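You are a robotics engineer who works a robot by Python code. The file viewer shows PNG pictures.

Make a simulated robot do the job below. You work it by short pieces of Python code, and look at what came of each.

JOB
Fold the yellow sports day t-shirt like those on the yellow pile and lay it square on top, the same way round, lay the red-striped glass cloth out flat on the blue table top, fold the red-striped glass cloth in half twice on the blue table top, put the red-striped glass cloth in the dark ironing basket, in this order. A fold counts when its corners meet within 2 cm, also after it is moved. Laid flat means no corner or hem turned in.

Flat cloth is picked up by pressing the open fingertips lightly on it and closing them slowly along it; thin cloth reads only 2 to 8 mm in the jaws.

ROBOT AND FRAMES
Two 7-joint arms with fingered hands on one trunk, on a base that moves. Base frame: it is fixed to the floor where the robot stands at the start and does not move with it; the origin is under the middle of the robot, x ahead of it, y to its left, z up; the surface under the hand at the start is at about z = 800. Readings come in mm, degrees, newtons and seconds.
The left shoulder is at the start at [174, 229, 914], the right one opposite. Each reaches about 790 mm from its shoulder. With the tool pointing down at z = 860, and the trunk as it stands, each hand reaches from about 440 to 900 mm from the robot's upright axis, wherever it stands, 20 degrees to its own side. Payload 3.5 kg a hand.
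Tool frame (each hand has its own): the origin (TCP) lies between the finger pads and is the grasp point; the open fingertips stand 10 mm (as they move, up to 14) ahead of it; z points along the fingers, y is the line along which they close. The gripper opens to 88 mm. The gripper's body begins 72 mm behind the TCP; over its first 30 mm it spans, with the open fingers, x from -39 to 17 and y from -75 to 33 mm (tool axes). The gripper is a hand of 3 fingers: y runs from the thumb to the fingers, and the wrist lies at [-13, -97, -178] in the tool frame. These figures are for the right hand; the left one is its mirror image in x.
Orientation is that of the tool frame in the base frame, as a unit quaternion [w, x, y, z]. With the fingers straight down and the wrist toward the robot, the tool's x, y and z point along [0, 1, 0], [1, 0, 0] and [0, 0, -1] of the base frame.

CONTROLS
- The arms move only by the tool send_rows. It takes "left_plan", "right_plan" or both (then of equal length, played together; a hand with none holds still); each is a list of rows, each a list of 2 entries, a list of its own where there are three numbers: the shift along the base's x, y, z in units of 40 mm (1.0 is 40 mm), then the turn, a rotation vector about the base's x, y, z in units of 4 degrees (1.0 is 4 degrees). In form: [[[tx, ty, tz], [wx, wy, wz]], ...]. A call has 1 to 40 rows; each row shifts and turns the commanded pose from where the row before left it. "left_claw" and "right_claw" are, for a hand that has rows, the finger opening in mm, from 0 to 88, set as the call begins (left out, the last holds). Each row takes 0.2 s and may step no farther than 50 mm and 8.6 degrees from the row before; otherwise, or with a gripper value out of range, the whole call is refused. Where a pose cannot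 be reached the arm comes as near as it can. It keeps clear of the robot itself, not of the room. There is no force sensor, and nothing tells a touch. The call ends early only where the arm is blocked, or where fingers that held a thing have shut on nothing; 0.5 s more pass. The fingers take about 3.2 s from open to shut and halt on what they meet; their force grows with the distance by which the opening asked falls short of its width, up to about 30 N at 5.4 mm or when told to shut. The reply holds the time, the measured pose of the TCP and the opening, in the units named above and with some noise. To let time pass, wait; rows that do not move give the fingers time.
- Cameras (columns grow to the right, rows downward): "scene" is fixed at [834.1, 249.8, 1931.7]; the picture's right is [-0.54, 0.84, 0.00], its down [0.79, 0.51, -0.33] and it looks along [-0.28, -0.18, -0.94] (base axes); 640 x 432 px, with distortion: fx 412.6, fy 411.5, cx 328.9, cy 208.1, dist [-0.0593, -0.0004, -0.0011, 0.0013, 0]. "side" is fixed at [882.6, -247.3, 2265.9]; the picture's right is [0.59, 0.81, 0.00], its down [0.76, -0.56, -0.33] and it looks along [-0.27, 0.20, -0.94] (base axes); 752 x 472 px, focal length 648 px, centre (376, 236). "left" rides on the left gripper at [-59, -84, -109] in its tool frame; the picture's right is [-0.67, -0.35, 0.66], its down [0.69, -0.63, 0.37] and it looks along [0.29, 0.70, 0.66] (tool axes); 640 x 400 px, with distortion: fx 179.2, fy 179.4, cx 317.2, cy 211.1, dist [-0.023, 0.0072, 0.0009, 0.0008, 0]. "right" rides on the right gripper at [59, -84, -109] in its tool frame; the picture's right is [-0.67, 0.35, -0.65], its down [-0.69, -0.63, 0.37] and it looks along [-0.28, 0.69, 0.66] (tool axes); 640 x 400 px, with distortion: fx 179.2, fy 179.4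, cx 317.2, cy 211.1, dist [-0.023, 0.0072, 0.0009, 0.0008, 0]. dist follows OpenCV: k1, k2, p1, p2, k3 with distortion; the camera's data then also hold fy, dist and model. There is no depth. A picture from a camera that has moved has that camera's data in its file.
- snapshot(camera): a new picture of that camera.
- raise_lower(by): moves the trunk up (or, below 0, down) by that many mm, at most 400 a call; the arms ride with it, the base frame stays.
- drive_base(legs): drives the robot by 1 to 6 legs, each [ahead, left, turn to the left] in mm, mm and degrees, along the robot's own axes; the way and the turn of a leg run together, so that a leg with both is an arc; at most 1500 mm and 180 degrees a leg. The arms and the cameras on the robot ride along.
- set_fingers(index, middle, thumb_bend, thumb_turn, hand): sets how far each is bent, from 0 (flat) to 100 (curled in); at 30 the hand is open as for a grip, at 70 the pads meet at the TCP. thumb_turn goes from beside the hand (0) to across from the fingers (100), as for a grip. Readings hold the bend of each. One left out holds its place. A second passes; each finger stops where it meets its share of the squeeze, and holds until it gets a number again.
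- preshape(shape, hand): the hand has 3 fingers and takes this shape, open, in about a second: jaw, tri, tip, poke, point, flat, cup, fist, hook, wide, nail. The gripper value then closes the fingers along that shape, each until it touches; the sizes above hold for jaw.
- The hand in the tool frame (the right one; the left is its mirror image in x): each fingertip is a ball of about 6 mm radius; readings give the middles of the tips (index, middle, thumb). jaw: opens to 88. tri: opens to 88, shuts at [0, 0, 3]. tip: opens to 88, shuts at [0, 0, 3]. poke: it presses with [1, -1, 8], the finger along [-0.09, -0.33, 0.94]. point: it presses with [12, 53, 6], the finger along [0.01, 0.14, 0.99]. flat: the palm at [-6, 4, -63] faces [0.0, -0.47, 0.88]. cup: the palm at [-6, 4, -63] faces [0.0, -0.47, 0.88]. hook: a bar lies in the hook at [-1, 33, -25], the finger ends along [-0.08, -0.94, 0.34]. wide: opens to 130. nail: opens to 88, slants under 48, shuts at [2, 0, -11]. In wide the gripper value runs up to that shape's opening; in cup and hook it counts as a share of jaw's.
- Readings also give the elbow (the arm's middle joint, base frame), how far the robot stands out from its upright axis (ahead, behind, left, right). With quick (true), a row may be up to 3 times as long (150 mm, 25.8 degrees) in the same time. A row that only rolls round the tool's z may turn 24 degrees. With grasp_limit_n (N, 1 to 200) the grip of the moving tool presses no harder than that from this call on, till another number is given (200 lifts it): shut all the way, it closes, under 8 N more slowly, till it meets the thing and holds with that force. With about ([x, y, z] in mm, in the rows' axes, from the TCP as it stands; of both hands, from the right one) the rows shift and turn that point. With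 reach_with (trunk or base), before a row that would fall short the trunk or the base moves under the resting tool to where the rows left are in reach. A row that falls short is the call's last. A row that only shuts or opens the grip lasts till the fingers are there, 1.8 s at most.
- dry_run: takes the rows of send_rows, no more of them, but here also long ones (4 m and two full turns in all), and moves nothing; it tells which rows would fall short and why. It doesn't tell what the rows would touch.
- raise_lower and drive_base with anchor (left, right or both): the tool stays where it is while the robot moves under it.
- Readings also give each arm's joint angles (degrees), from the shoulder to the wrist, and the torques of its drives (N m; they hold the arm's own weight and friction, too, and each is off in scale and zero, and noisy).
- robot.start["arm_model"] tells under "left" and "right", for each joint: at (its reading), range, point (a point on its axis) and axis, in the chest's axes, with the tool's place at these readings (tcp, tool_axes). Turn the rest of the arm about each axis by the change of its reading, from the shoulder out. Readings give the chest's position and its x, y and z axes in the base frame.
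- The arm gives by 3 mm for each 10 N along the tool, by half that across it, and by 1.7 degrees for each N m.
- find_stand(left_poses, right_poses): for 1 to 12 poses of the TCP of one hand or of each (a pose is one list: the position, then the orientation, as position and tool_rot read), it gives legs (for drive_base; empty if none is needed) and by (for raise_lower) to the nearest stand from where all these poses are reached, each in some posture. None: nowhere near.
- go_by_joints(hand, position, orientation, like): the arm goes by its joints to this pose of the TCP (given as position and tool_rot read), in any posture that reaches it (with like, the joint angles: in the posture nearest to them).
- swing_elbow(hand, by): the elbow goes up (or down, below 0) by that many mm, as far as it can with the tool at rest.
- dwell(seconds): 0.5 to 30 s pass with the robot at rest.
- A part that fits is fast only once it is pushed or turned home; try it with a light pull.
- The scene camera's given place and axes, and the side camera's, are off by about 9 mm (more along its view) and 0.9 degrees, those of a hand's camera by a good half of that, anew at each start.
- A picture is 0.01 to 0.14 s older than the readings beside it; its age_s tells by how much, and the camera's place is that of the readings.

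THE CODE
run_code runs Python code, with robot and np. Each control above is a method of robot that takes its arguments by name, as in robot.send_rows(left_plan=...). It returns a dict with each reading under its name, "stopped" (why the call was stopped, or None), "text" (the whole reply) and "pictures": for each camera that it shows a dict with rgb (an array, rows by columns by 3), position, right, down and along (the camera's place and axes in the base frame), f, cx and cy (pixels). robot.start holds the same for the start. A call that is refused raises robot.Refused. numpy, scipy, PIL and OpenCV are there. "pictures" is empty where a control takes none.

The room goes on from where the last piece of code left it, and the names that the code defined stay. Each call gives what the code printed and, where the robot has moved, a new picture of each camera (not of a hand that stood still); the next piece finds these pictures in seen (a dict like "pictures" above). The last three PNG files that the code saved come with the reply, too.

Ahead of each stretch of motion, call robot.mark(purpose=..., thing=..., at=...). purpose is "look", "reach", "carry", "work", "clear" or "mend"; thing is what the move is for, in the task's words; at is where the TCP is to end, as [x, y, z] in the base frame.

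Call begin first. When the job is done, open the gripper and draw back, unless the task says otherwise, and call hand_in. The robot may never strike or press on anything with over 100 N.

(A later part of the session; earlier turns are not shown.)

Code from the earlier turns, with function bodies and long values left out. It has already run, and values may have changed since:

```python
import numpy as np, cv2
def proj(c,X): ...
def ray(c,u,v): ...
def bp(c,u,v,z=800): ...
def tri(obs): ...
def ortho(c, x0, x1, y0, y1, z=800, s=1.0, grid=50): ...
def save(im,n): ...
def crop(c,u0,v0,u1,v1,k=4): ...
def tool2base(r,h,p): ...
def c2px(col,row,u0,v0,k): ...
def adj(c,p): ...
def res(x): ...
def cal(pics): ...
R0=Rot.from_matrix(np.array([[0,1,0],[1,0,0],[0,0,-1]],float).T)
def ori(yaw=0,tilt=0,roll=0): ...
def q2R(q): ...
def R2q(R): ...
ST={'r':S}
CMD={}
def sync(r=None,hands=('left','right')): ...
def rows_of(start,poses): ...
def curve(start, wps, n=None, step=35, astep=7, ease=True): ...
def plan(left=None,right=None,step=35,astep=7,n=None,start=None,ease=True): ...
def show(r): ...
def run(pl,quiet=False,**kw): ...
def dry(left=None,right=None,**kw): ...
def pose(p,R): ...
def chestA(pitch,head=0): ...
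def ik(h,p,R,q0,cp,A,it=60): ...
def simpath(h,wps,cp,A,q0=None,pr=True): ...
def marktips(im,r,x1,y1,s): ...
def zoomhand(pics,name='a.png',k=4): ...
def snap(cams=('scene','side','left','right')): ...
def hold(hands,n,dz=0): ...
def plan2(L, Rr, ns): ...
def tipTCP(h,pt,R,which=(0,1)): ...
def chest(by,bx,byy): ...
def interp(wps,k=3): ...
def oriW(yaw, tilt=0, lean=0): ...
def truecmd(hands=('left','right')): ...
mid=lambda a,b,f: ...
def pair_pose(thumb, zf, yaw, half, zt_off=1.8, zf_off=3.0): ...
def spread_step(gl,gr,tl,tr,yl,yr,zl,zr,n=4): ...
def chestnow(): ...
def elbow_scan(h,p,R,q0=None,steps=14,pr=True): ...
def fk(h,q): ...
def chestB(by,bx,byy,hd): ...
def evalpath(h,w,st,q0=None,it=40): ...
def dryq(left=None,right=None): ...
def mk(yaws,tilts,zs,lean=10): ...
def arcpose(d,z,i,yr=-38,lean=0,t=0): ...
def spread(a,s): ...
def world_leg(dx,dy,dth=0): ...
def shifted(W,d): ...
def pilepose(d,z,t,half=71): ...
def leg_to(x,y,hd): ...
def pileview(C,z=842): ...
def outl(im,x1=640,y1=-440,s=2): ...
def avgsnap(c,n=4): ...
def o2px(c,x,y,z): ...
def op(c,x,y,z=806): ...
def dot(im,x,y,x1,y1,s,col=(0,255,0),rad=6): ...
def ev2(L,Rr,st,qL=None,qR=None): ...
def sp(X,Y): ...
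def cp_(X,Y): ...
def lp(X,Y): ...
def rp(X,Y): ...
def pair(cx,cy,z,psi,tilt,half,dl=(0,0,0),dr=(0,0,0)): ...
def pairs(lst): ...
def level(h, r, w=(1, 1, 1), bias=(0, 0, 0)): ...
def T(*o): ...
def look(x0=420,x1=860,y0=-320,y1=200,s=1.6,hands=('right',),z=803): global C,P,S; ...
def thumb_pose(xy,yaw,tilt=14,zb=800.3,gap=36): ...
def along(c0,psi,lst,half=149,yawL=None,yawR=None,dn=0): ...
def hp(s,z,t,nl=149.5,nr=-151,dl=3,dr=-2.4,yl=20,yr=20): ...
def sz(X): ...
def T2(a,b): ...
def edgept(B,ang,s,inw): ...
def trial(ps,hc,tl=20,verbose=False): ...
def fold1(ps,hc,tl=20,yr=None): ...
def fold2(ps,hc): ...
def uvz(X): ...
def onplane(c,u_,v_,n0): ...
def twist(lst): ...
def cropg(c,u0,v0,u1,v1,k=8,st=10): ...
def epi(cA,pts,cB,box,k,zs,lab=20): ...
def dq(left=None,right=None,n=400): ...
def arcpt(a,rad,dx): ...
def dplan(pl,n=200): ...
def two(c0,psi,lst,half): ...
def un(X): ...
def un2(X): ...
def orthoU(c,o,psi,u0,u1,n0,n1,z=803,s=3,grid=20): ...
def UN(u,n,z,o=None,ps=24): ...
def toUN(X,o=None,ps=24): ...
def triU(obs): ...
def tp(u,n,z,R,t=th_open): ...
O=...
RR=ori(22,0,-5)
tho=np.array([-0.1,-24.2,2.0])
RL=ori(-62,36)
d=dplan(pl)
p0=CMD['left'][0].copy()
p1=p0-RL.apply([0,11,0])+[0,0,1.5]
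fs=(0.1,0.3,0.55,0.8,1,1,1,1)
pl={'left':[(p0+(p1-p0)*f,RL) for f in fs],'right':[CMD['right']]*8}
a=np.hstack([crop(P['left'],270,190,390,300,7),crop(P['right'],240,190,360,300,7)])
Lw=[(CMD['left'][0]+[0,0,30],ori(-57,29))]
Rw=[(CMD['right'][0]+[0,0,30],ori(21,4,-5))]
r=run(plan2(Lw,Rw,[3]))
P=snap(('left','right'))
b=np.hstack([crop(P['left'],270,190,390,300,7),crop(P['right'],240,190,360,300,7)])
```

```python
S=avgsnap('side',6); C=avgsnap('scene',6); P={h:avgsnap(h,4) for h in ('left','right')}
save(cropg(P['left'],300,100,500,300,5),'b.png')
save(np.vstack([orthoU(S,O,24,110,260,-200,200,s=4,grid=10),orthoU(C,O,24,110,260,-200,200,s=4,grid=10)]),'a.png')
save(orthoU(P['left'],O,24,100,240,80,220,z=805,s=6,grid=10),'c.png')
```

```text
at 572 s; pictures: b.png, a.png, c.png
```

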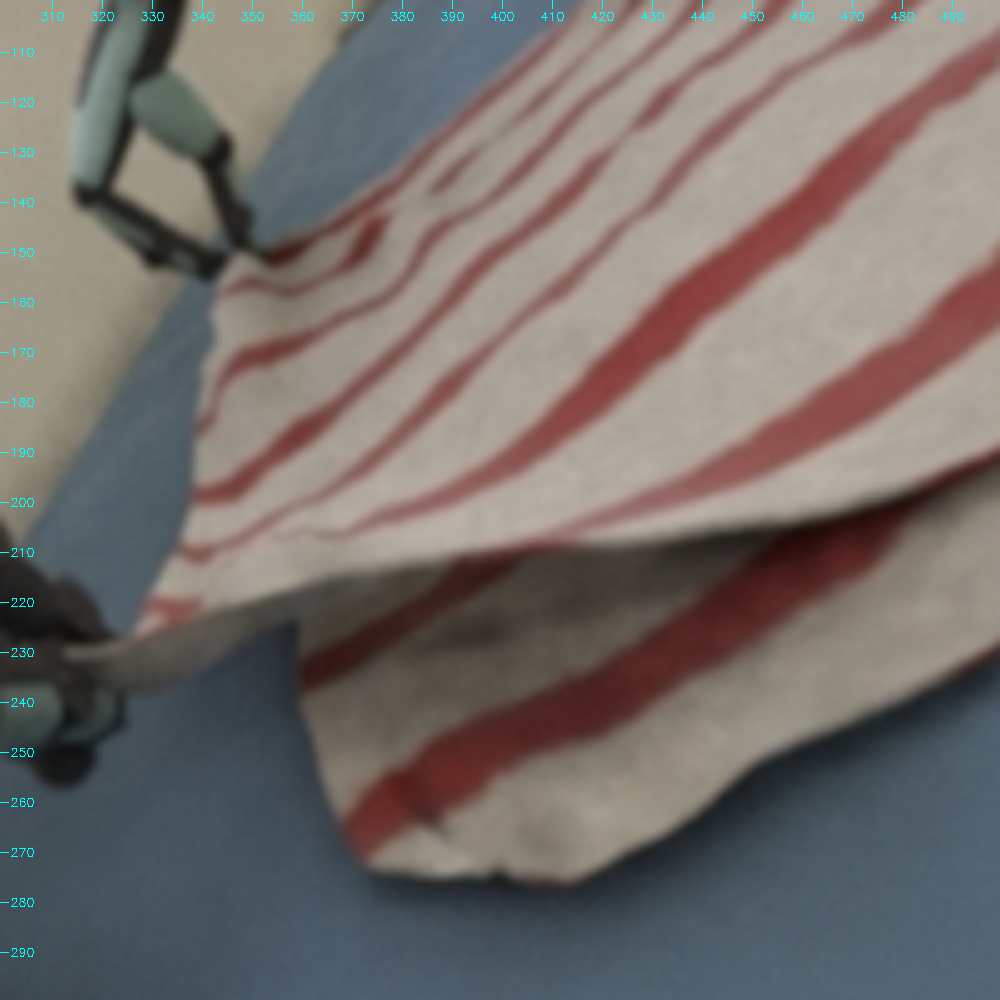

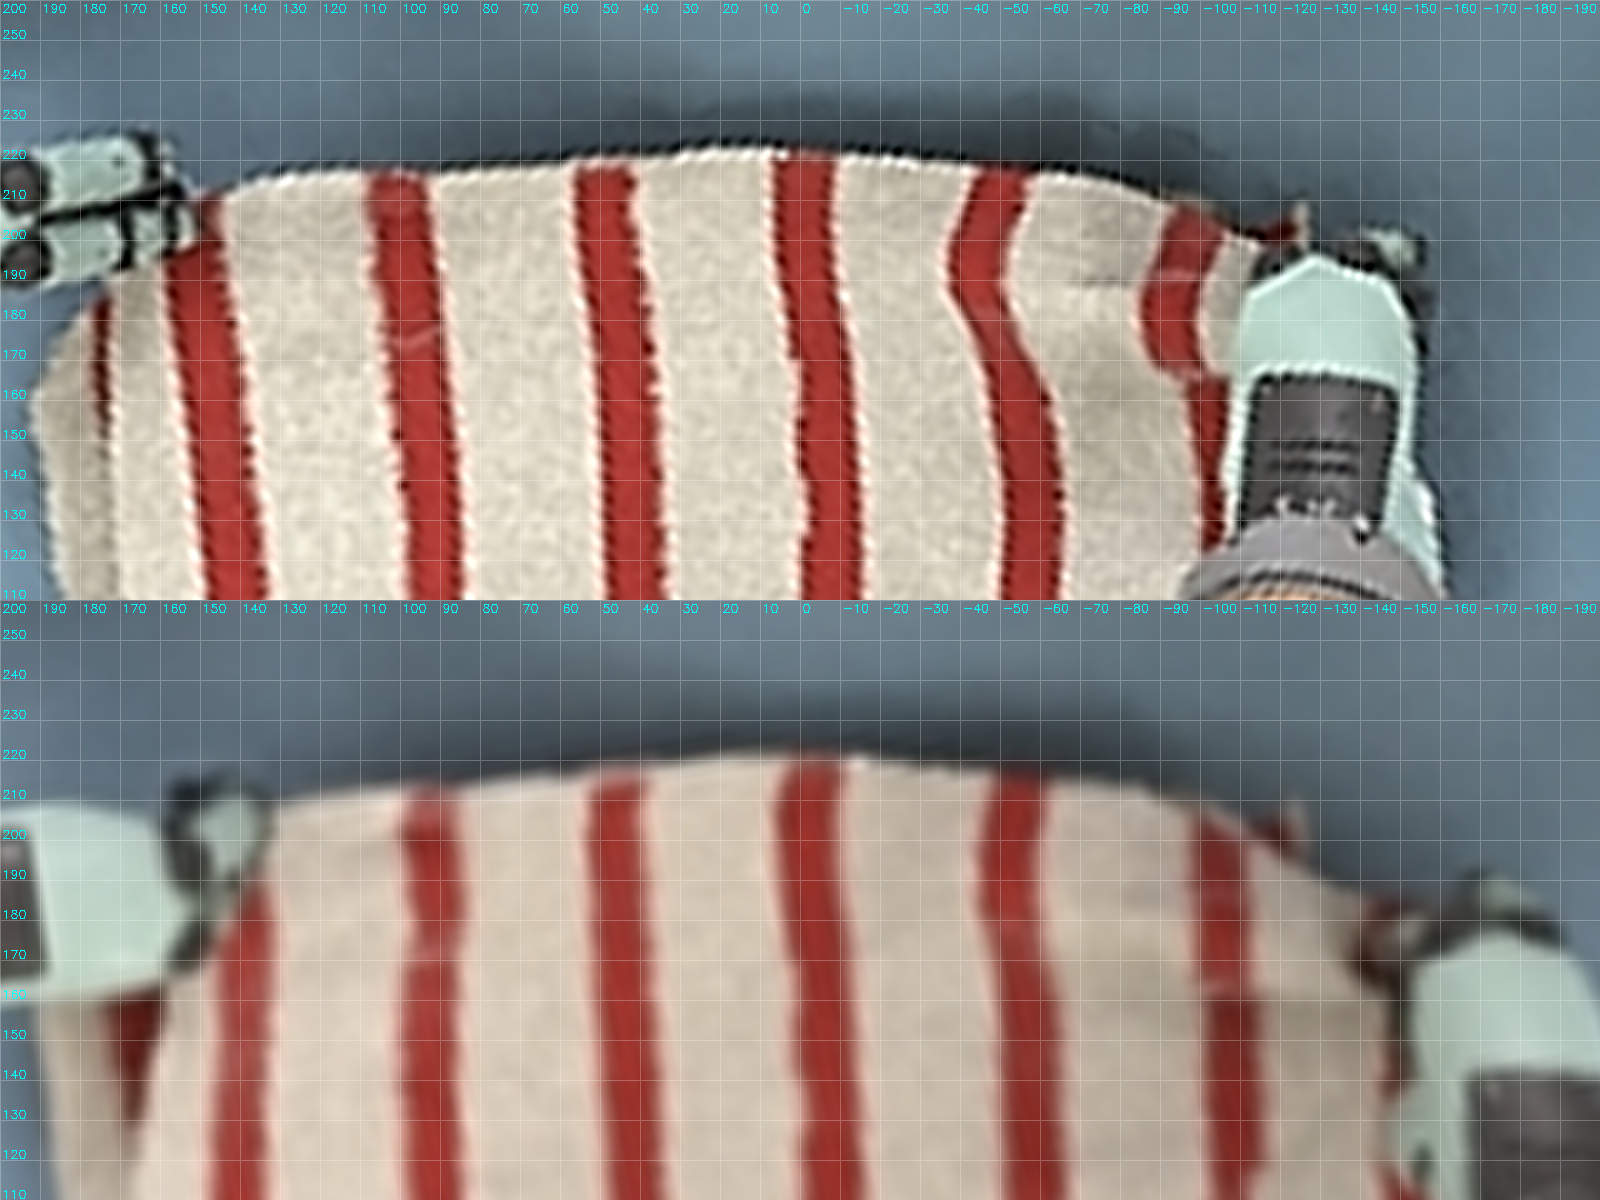

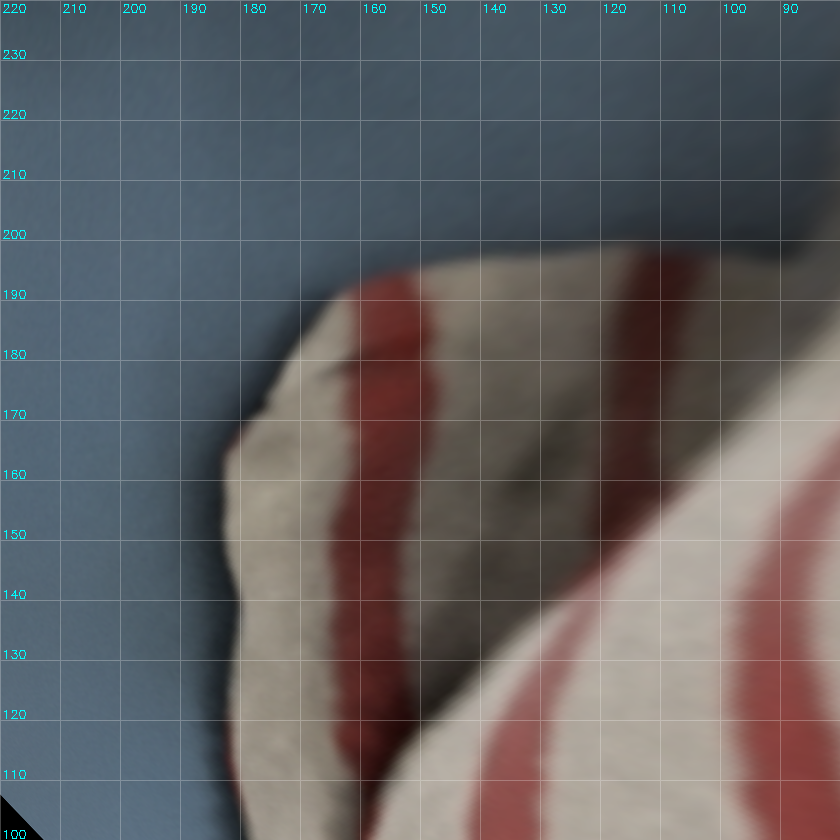

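```python
def two2(c0,psi,lst,half=151,dz=32):
    uu=np.array([np.cos(np.radians(psi)),np.sin(np.radians(psi)),0]); nn=np.array([-uu[1],uu[0],0]); L=[];Rr=[]
    for e in lst:
        s,z,yl,tl,yr,tr=e[:6]; ds=e[6] if len(e)>6 else 0; d_=e[7] if len(e)>7 else dz
        c=np.array([c0[0],c0[1],z],float)+s*uu
        L.append((c+half*nn,ori(yl,tl))); Rr.append((c-half*nn-[0,0,d_]-ds*uu,ori(yr,tr)))
    return L,Rr
c1=(505,-90)
Lw=[(np.array([640,112,940.]),ori(-55,27)),(np.array([570,88,1090.]),ori(-55,26)),(np.array([510,68,1220.]),ori(-55,25))]
Rw=[(np.array([712,-176,920.]),ori(18,12,-3)),(np.array([625,-205,1062.]),ori(13,19)),(np.array([548,-230,1190.]),ori(8,22))]
a,b=two2(c1,6,[(0,1290,-55,25,6,22)]); Lw+=a; Rw+=b
print([float(np.linalg.norm(a[0]-b[0]).round()) for a,b in zip(Lw,Rw)])
plU=plan2(Lw,Rw,[4,5,4,4]); print(dplan(plU))
for yl,se in [(-45,372),(-35,372),(-45,345)]:
    dr=[(45,1250,-54,26,6,26),(108,1190,-52,28,6,30),(192,1108,-50,30,6,30),(274,1026,yl,30,6,32),(se-27,952,yl,30,6,34),(se,895,yl,28,6,35,15,25),(se+5,850,yl,26,6,30,30,10)]
    a,b=two2(c1,6,dr); print(yl,se,dq(Lw+a,Rw+b,n=150))
```

```text
[298.0, 299.0, 302.0, 304.0]
every row is in reach
-45 372 left hand would fall short: row 10, 11 (row 10: the arm is stretched; short by 57.0 mm and 2.0 degrees; the last pose is in reach with the trunk moved
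-35 372 left hand would fall short: row 10, 11 (row 10: the arm is stretched; short by 12.0 mm and 0.0 degrees; the last pose is in reach with the trunk moved
-45 345 left hand would fall short: row 11 (row 11: the arm is stretched; short by 45.0 mm and 2.0 degrees; the last pose is in reach with the trunk moved by  | right hand would fall short: row 10 (row 10: joint 5 at its end (1 is at the shoulder); short by 4.0 mm and 0.0 degrees; another posture of the arm re
at 572 s; pictures: scene, side
```

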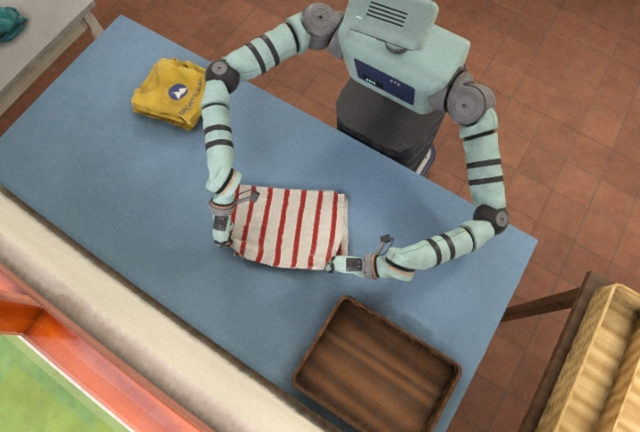

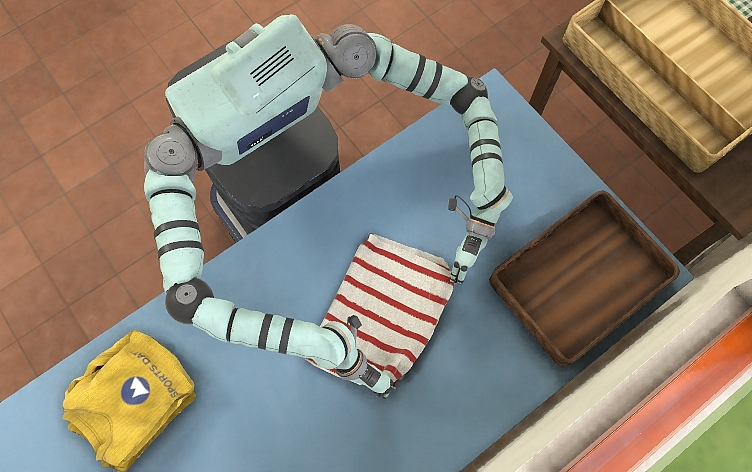

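```python
look(380,900,-380,260,1.3,hands=('left','right'))
for h in plU:
    print(h,[tuple(np.round(p[0]).astype(int)) for p in plU[h]])
print(dplan(plU))
```

```text
left [(np.int64(657), np.int64(117), np.int64(869)), (np.int64(653), np.int64(116), np.int64(891)), (np.int64(647), np.int64(114), np.int64(915)), (np.int64(640), np.int64(112), np.int64(940)), (np.int64(631), np.int64(109), np.int64(967)), (np.int64(617), np.int64(104), np.int64(996)), (np.int64(602), np.int64(99), np.int64(1027)), (np.int64(585), np.int64(93), np.int64(1059)), (np.int64(570), np.int64(88), np.int64(1090)), (np.int64(554), np.int64(83), np.int64(1124)), (np.int64(537), np.int64(77), np.int64(1159)), (np.int64(521), np.int64(72), np.int64(1193)), (np.int64(510), np.int64(68), np.int64(1220)), (np.int64(502), np.int64(65), np.int64(1242)), (np.int64(496), np.int64(63), np.int64(1261)), (np.int64(491), np.int64(61), np.int64(1278)), (np.int64(489), np.int64(60), np.int64(1290))]
right [(np.int64(740), np.int64(-166), np.int64(856)), (np.int64(732), np.int64(-169), np.int64(876)), (np.int64(723), np.int64(-172), np.int64(897)), (np.int64(712), np.int64(-176), np.int64(920)), (np.int64(699), np.int64(-181), np.int64(945)), (np.int64(682), np.int64(-186), np.int64(973)), (np.int64(663), np.int64(-192), np.int64(1002)), (np.int64(644), np.int64(-199), np.int64(1032)), (np.int64(625), np.int64(-205), np.int64(1062)), (np.int64(605), np.int64(-212), np.int64(1095)), (np.int64(582), np.int64(-219), np.int64(1130)), (np.int64(562), np.int64(-225), np.int64(1163)), (np.int64(548), np.int64(-230), np.int64(1190)), (np.int64(538), np.int64(-233), np.int64(1211)), (np.int64(530), np.int64(-237), np.int64(1230)), (np.int64(523), np.int64(-239), np.int64(1246)), (np.int64(521), np.int64(-240), np.int64(1258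))]
every row is in reach
at 572 s; pictures: scene, side, a.png, c.png
```

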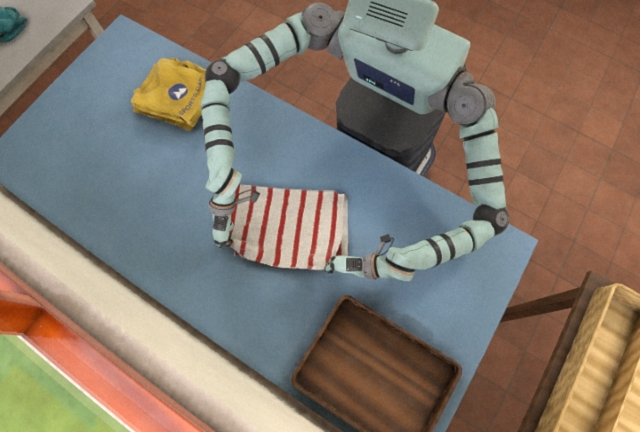

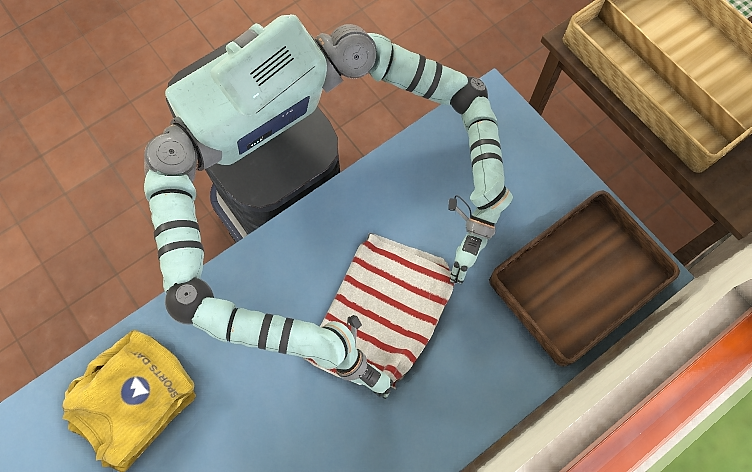

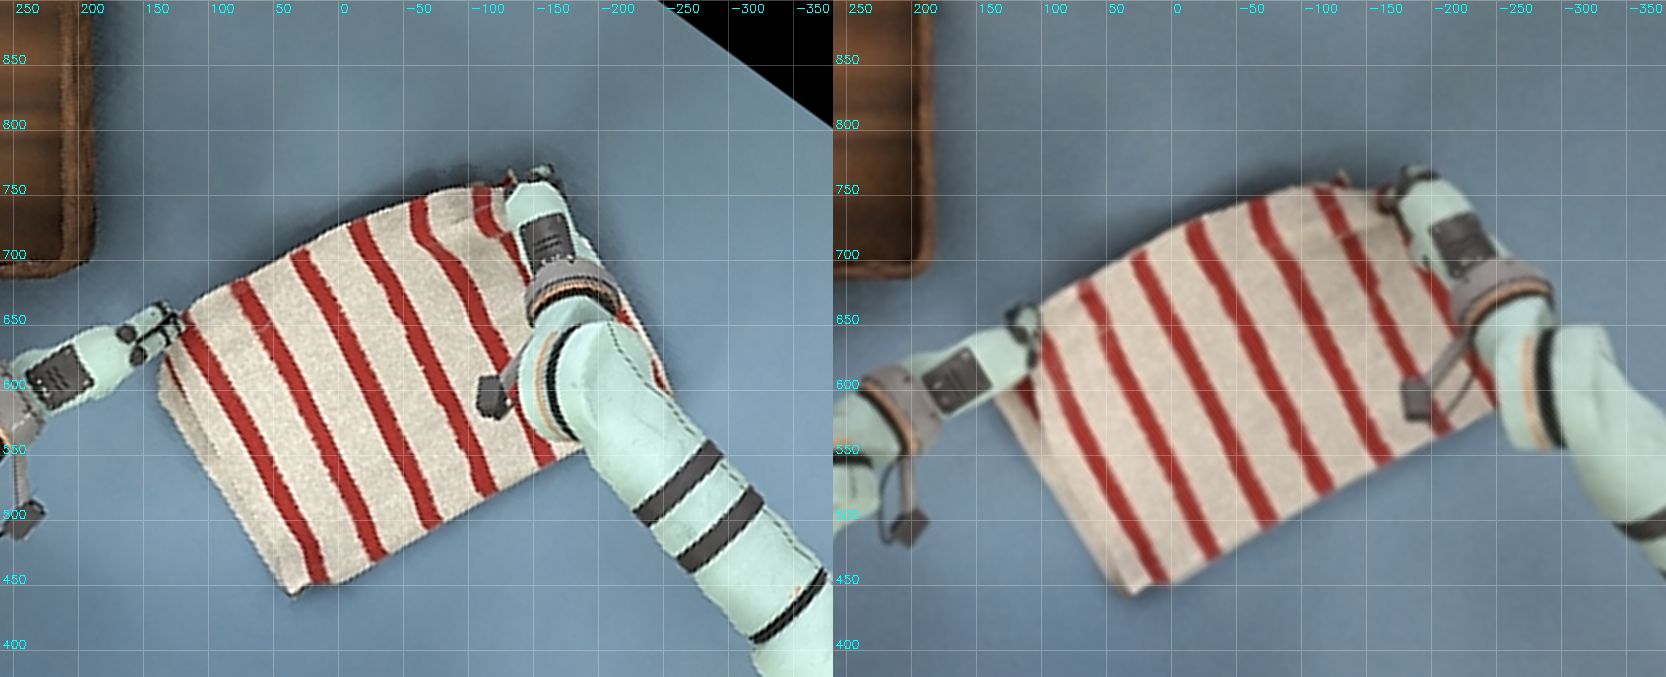

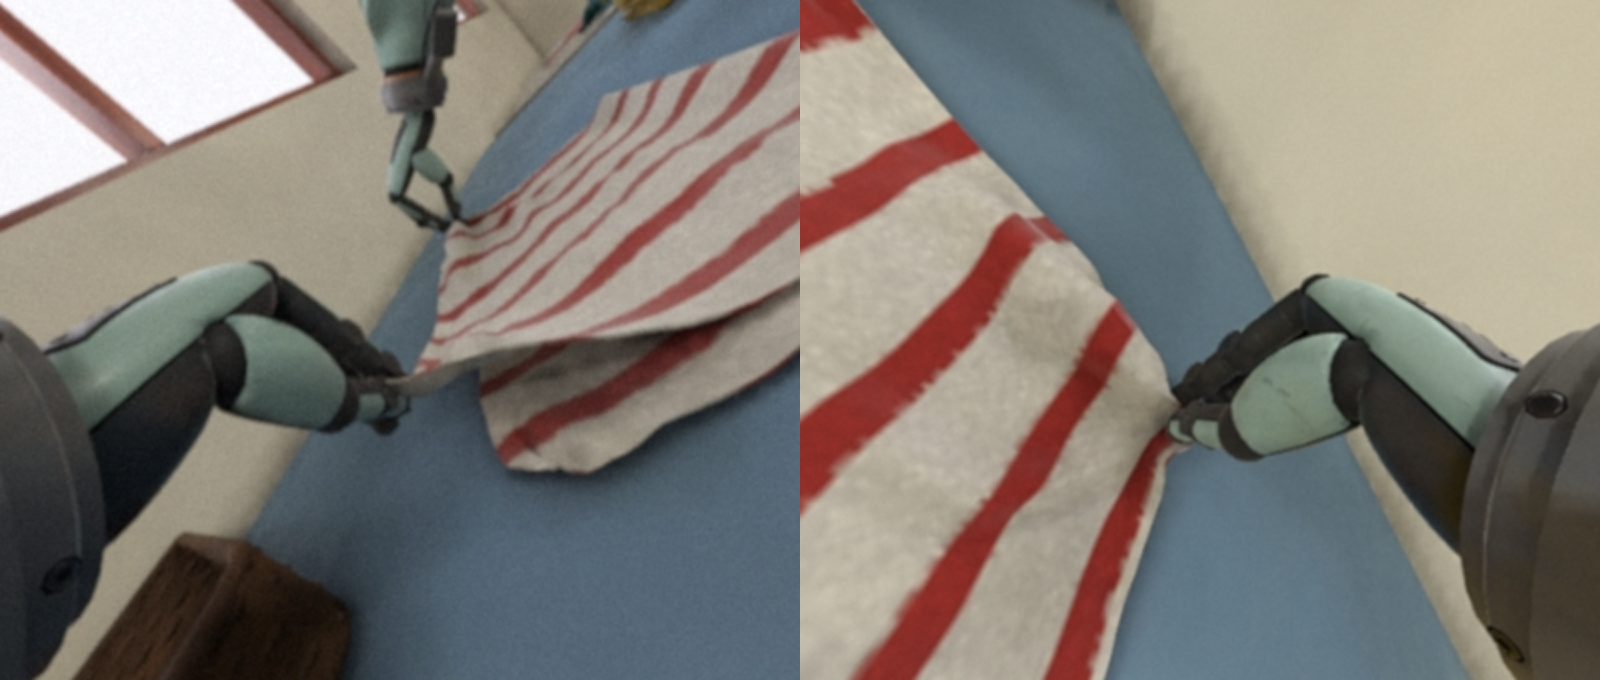

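```python
robot.mark(purpose='mend',thing='red-striped glass cloth',at=[489,60,1290])
p1={h:v[:8] for h,v in plU.items()}; p2={h:v[8:] for h,v in plU.items()}
r=run(p1)
P=snap(('left','right'))
save(np.hstack([P['left']['rgb'],P['right']['rgb']]),'c.png')
```

```text
t 575.3 stopped: None base [10.3, -25.7, 0.3] chest [73.7, -21.5, 1033.1]
  left [585.2, 93.3, 1059.7] cmd [ 585.4   93.3 1058.5] gap 0.0 tips [[-6.1, 1.8, 4.5], [8.9, -10.1, -0.8], [0.6, -0.7, 2.6]] J [84.1, 71.2, -34.1, 107.6, 113.3, -61.1, 18.7] T [12.29, 5.81, 5.81, -0.25, 0.11, 0.39, 0.1]
  right [644.4, -198.2, 1031.9] cmd [ 644.  -198.8 1031.7] gap 0.0 tips [[5.0, 3.9, 3.9], [-10.7, -0.8, 3.8], [-1.5, -7.8, 2.7]] J [110.6, 77.3, -70.9, 108.2, -131.3, 70.1, -146.9] T [9.63, 2.06, 7.63, -1.37, -0.3, -0.34, 0.06]
at 575 s; pictures: scene, right, left, side, c.png
```

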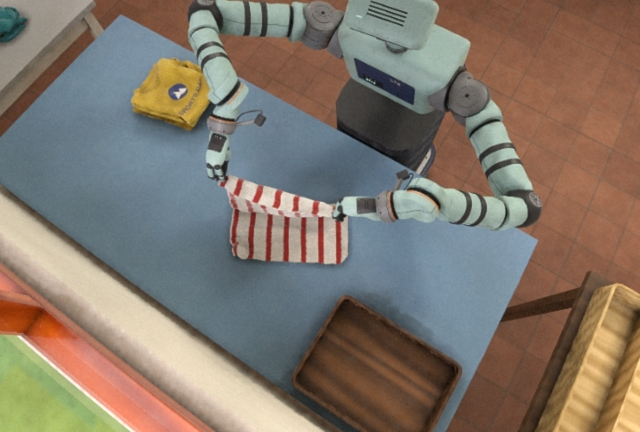

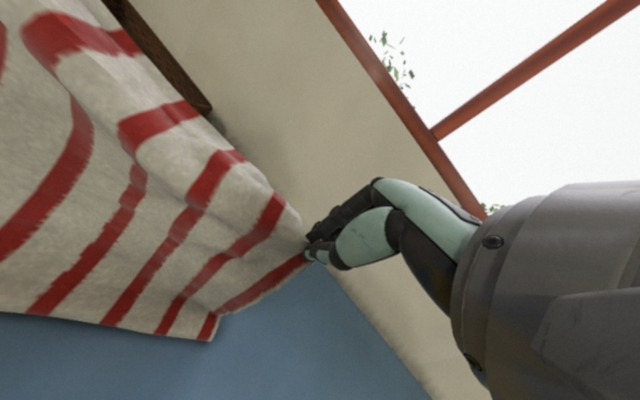

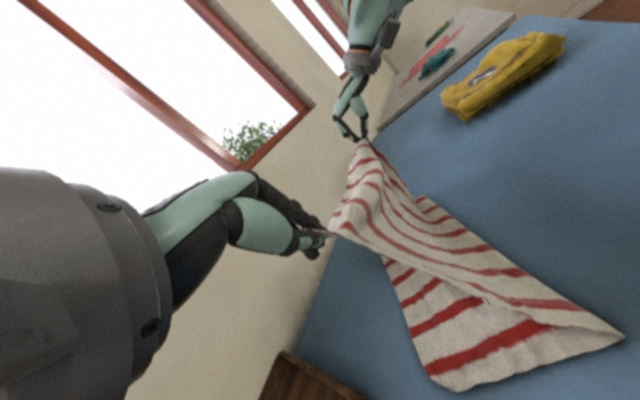

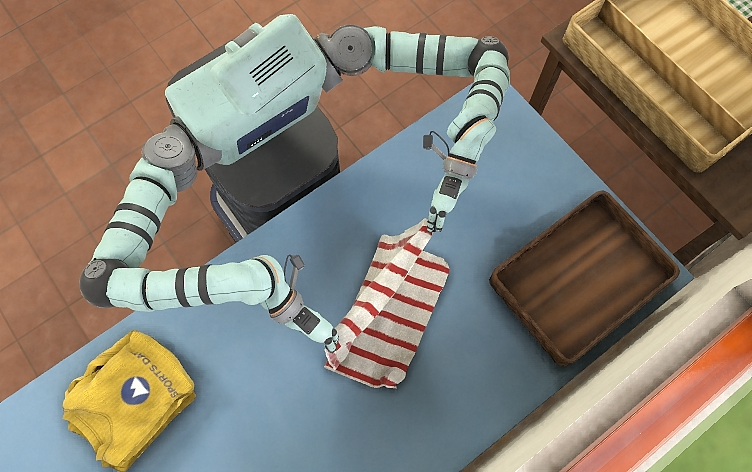

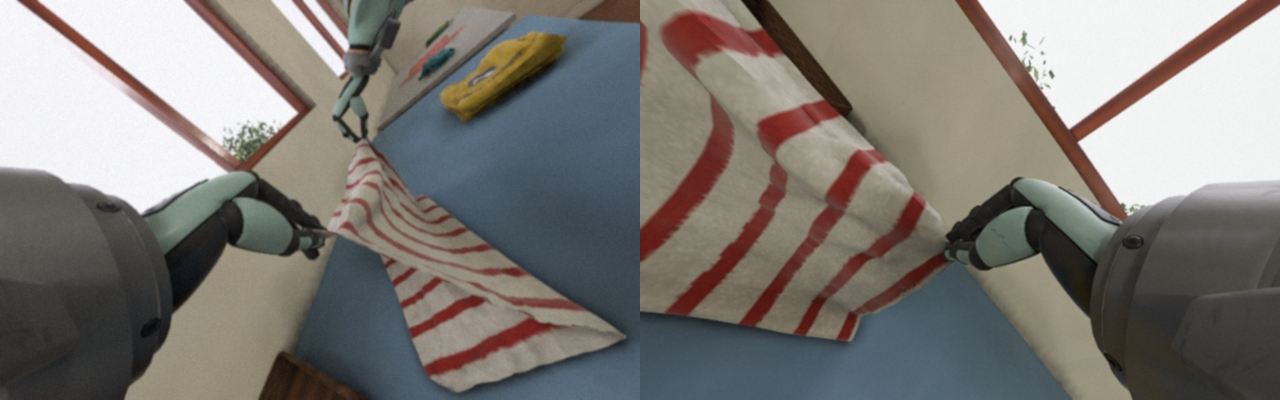

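```python
r=run(p2)
P=snap(('left','right'))
save(np.hstack([P['left']['rgb'],P['right']['rgb']]),'c.png')
```

```text
t 578.4 stopped: None base [10.3, -25.7, 0.3] chest [73.0, -21.8, 1033.2]
  left [489.8, 60.6, 1290.3] cmd [ 489.2   60.2 1290. ] gap 0.0 tips [[-6.1, 1.8, 4.5], [8.9, -10.1, -0.8], [-0.4, 0.2, 1.9]] J [126.1, 66.9, -40.0, 90.6, 135.0, -91.2, 42.1] T [10.74, 1.38, 3.76, -1.65, -0.09, 0.33, 0.09]
  right [521.9, -239.8, 1257.1] cmd [ 520.8 -240.2 1258. ] gap 0.0 tips [[5.0, 3.9, 3.9], [-7.9, 0.1, 3.9], [-1.5, -7.8, 2.7]] J [141.0, 84.4, -64.9, 103.1, -125.3, 105.7, -166.2] T [6.31, -0.81, 4.75, -2.8, -0.3, -0.49, 0.01]
at 579 s; pictures: scene, right, left, side, c.png
```

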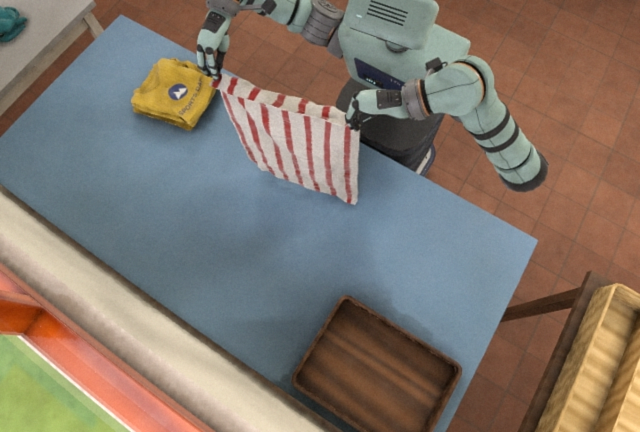

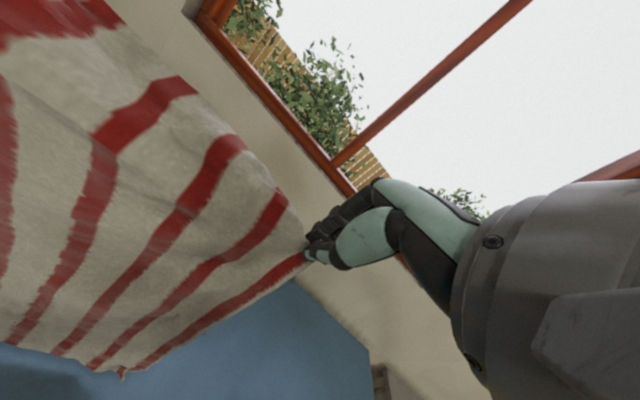

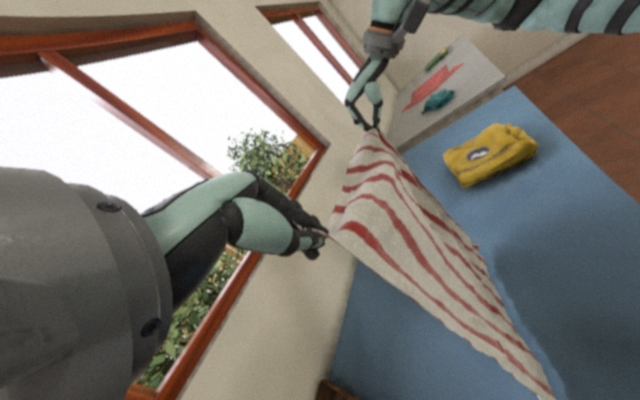

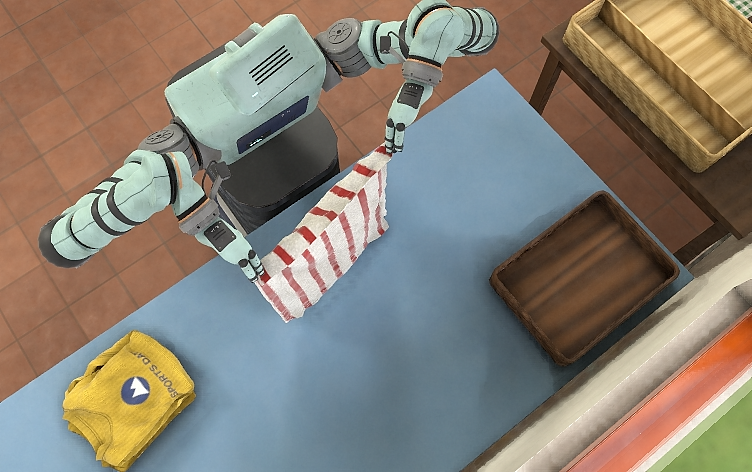

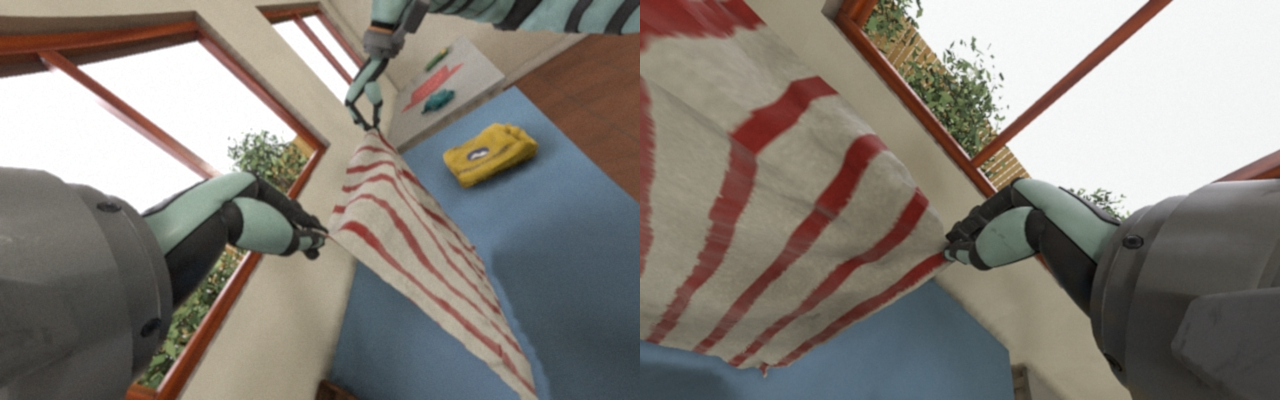

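```python
S=avgsnap('side',4); C=avgsnap('scene',4); P=snap(('left','right'))
save(np.hstack([cropg(C,200,60,380,220,5),cropg(S,240,130,420,340,4)[:800]]),'a.png')
save(np.hstack([cropg(P['left'],420,200,600,400,4),cropg(P['right'],0,200,240,400,4)]),'c.png')
```

```text
at 580 s; pictures: a.png, c.png
```

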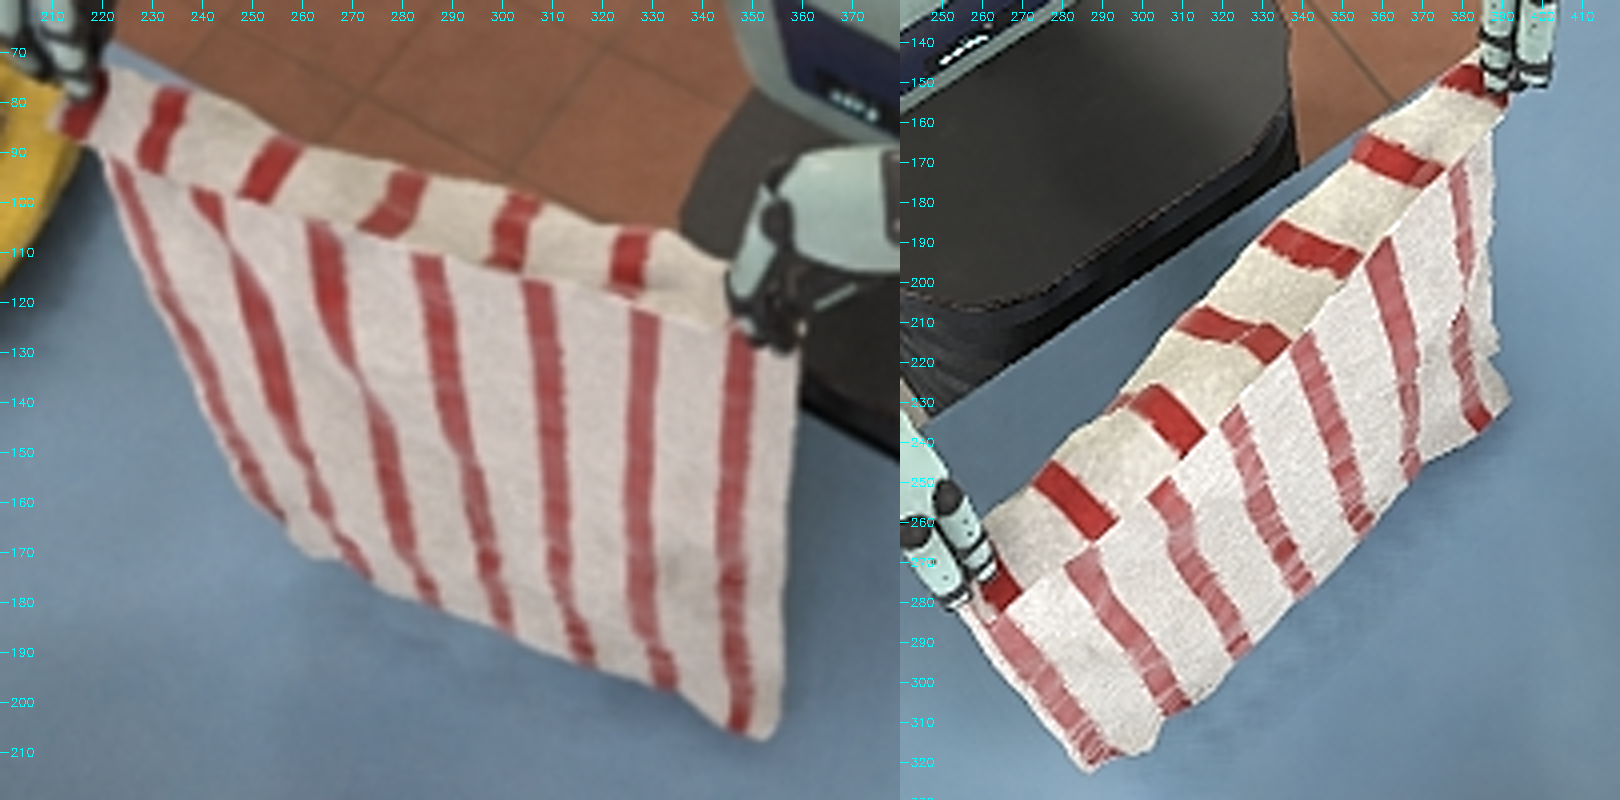

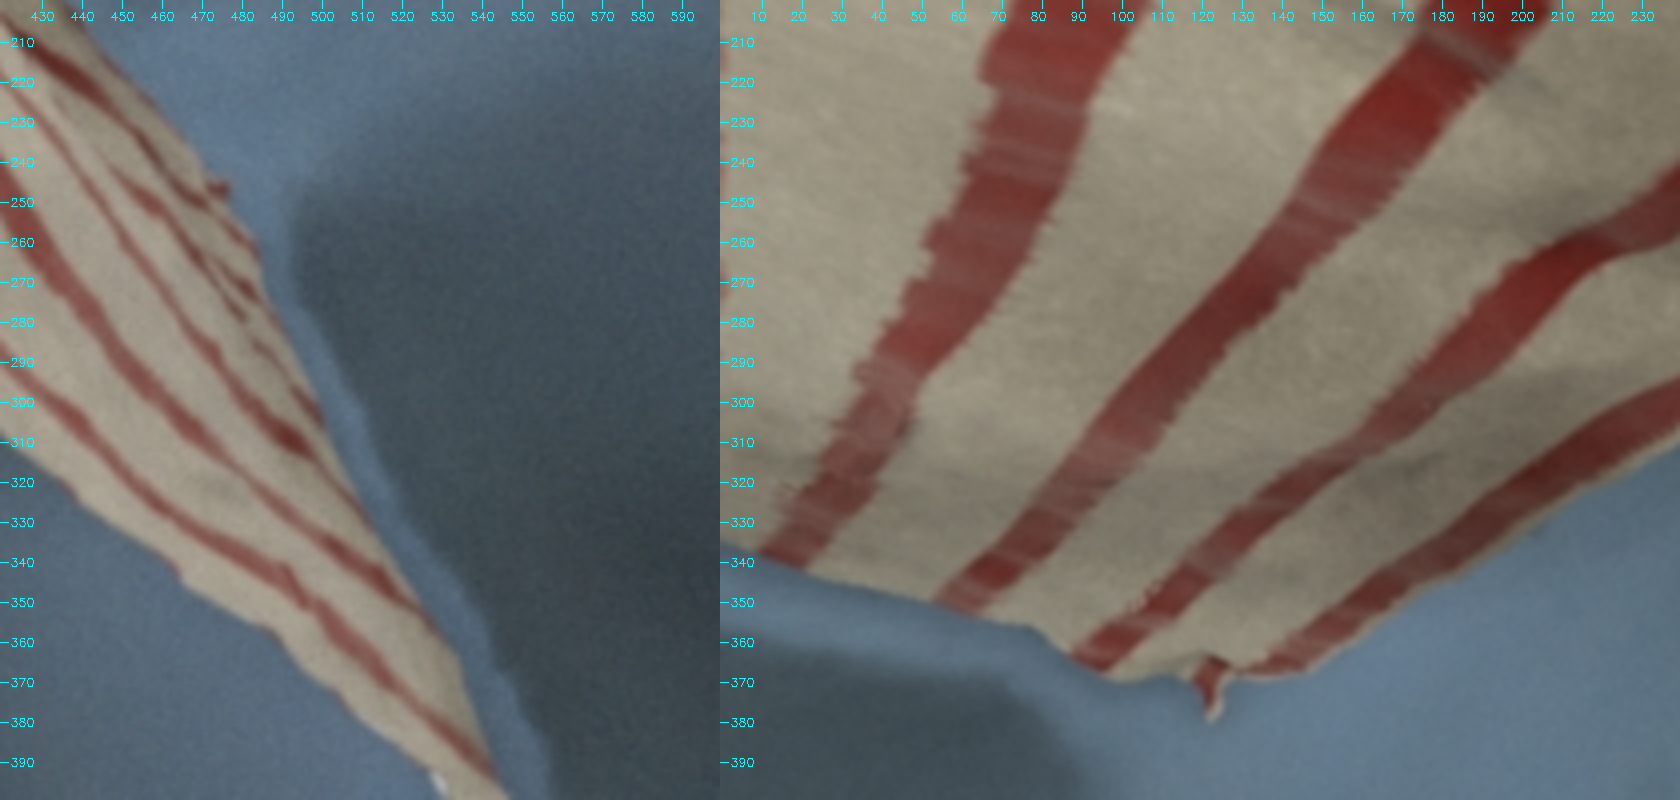

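```python
obs={'BLtip':((353,207),(391,229)),'s1':((347.3,205.5),(385.5,236.5)),'s2':((333.3,197),(367.5,248.5)),'s3':((317,192.5),(355.5,261.5)),'s4':((301,185.5),(340.5,276.5)),'s5':((286,180.5),(324.5,293)),'s6':((272.5,174.5),(308.5,307)),'s7':((256,164),(289,319.5))}
for k,(a,b) in obs.items():
    X,e=tri([(C,*a),(S,*b)]); print(k,X.round(0),np.round(e,1))
X,e=tri([(P['left'],476,246),(P['right'],122,379)]); print('BR tip',X.round(0),e)
save(np.hstack([cropg(P['left'],480,330,600,400,8)]),'c.png')
save(np.hstack([cropg(C,320,160,380,220,10),cropg(S,350,195,410,255,10)]),'a.png')
print(P['right']['rgb'].shape)
```

```text
BLtip [471.  78. 826.] [0.4 0.4]
s1 [473.  60. 813.] [1.1 1.1]
s2 [470.  10. 803.] [0.9 0.9]
s3 [486. -35. 818.] [1.6 1.6]
s4 [496. -84. 825.] [0.7 0.7]
s5 [ 502. -135.  811.] [0.7 0.7]
s6 [ 506. -183.  804.] [0.8 0.8]
s7 [ 511. -236.  827.] [1.6 1.6]
BR tip [ 512. -232.  824.] [2.3359895901131145, 2.335989590113168]
(400, 640, 3)
at 580 s; pictures: c.png, a.png
```

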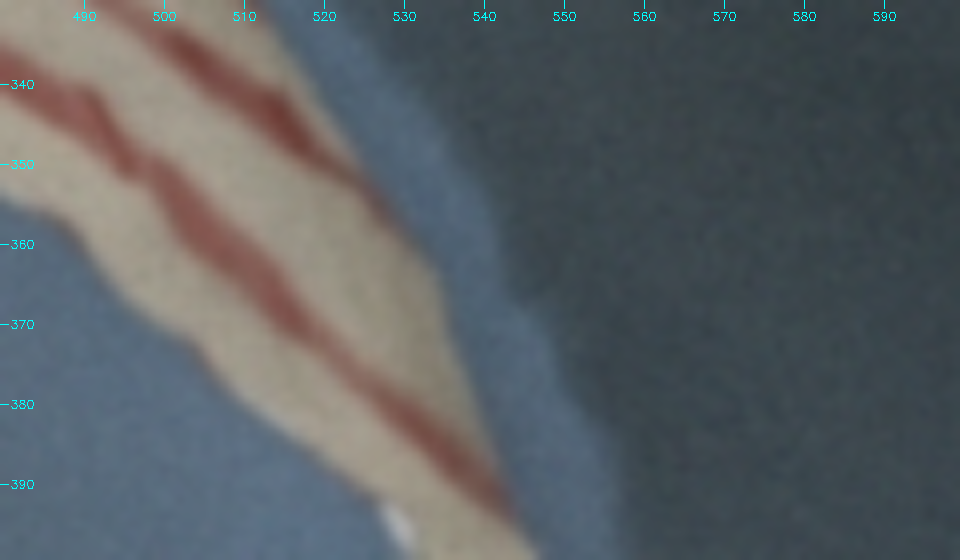

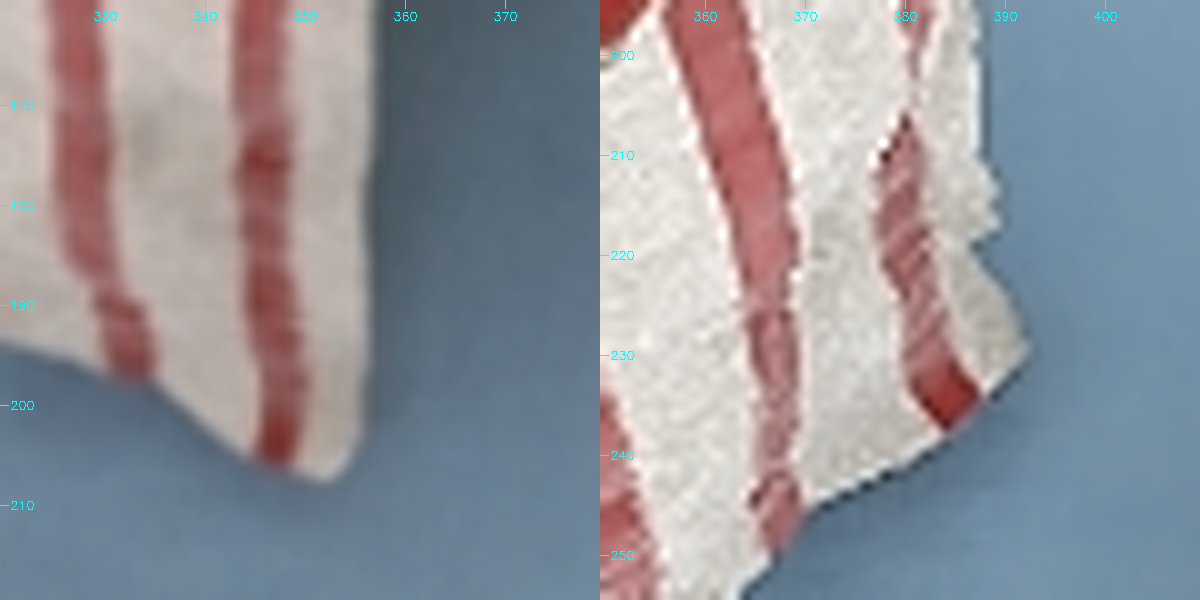

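```python
st=robot.start
print([k for k in st.keys()])
for k in st:
    if 'chest' in k: print(k,st[k],ST['r'].get(k))
for h in ('left','right'):
    print(h,[ (j['range'],np.round(j['point']).tolist()) for j in st['arm_model'][h]['joints']] if 'joints' in st['arm_model'][h] else st['arm_model'][h].keys())
print(ST['r']['text'])
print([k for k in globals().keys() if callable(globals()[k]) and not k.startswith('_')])
```

```text
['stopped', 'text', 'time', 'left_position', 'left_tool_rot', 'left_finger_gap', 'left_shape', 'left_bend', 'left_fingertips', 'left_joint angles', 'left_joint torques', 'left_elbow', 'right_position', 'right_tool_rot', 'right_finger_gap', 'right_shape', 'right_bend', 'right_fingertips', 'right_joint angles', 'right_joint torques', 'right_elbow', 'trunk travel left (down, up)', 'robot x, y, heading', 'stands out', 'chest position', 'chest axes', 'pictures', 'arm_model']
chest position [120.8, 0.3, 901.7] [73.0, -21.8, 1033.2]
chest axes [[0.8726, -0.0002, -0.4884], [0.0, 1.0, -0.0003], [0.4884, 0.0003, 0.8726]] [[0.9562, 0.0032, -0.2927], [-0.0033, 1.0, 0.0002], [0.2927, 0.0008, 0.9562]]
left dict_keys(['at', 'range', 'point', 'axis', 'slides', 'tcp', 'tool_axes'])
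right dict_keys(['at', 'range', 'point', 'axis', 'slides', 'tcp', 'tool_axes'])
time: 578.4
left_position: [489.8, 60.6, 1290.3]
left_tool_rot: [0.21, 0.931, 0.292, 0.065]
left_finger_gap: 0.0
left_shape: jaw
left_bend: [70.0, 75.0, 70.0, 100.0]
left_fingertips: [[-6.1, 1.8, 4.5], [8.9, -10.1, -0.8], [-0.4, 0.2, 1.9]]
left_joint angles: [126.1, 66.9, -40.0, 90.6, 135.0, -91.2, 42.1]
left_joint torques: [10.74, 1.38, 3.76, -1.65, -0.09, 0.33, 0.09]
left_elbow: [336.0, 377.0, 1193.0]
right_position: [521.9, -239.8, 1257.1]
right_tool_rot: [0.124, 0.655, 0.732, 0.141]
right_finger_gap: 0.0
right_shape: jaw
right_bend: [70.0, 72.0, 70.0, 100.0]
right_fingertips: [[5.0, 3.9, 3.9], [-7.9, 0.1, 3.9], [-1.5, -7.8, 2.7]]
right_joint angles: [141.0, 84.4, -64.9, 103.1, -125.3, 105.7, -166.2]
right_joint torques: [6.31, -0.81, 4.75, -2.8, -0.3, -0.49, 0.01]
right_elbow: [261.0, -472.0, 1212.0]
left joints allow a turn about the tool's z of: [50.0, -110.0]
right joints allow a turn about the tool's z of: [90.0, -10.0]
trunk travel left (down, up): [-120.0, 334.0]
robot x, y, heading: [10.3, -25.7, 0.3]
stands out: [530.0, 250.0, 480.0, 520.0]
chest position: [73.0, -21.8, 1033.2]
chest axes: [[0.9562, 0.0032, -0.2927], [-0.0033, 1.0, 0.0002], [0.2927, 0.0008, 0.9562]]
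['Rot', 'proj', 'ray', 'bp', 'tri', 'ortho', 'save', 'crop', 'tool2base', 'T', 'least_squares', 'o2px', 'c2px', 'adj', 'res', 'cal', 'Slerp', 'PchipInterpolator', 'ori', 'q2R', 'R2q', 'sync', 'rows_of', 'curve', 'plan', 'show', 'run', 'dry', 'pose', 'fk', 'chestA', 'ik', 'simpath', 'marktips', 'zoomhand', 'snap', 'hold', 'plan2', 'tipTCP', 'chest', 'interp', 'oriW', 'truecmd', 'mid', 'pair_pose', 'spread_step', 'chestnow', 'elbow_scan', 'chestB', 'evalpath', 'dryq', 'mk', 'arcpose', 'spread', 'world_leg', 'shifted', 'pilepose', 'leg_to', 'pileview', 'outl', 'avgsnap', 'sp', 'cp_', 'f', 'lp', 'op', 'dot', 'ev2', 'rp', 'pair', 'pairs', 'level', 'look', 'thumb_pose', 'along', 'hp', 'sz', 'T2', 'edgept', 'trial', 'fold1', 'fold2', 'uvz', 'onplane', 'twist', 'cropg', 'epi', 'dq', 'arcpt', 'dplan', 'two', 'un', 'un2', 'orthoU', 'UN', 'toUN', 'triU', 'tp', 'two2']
at 580 s; pictures: none, as the robot has not moved
```

```python
print(CMD['left'][1].as_euler('zyx',degrees=True))
def ypr(R):
    e=(R*R0.inv()).as_euler('ZYX',degrees=True); return np.round([e[0],-e[1],e[2]],1)
print(ypr(CMD['left'][1]),ypr(CMD['right'][1]))
for cx in (460,445,430,415):
    for (tl,tr) in ((25,15),(15,5),(5,0)):
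        L,Rr=two2((cx,-90),5,[(0,1290,-55,tl,5,tr)])
        print(cx,tl,tr,dplan(plan2(L,Rr,[5]),150))
```

```text
[-32.39935655  14.02846265 159.09429954]
[-55.  25.   0.] [ 6. 22. -0.]
460 25 15 every row is in reach
460 15 5 every row is in reach
460 5 0 right hand would fall short: row 4, 5 (row 4: joint 1, 7 at its end (1 is at the shoulder); short by 3.0 mm and 2.0 degrees; another posture of the ar
445 25 15 every row is in reach
445 15 5 every row is in reach
445 5 0 right hand would fall short: row 4, 5 (row 4: joint 1, 7 at its end (1 is at the shoulder); short by 3.0 mm and 1.0 degrees; another posture of the ar
430 25 15 every row is in reach
430 15 5 every row is in reach
430 5 0 right hand would fall short: row 4, 5 (row 4: joint 1, 7 at its end (1 is at the shoulder); short by 4.0 mm and 1.0 degrees; another posture of the ar
415 25 15 every row is in reach
415 15 5 every row is in reach
415 5 0 right hand would fall short: row 4, 5 (row 4: joint 1, 7 at its end (1 is at the shoulder); short by 4.0 mm and 1.0 degrees; another posture of the ar
at 580 s; pictures: scene, side
```

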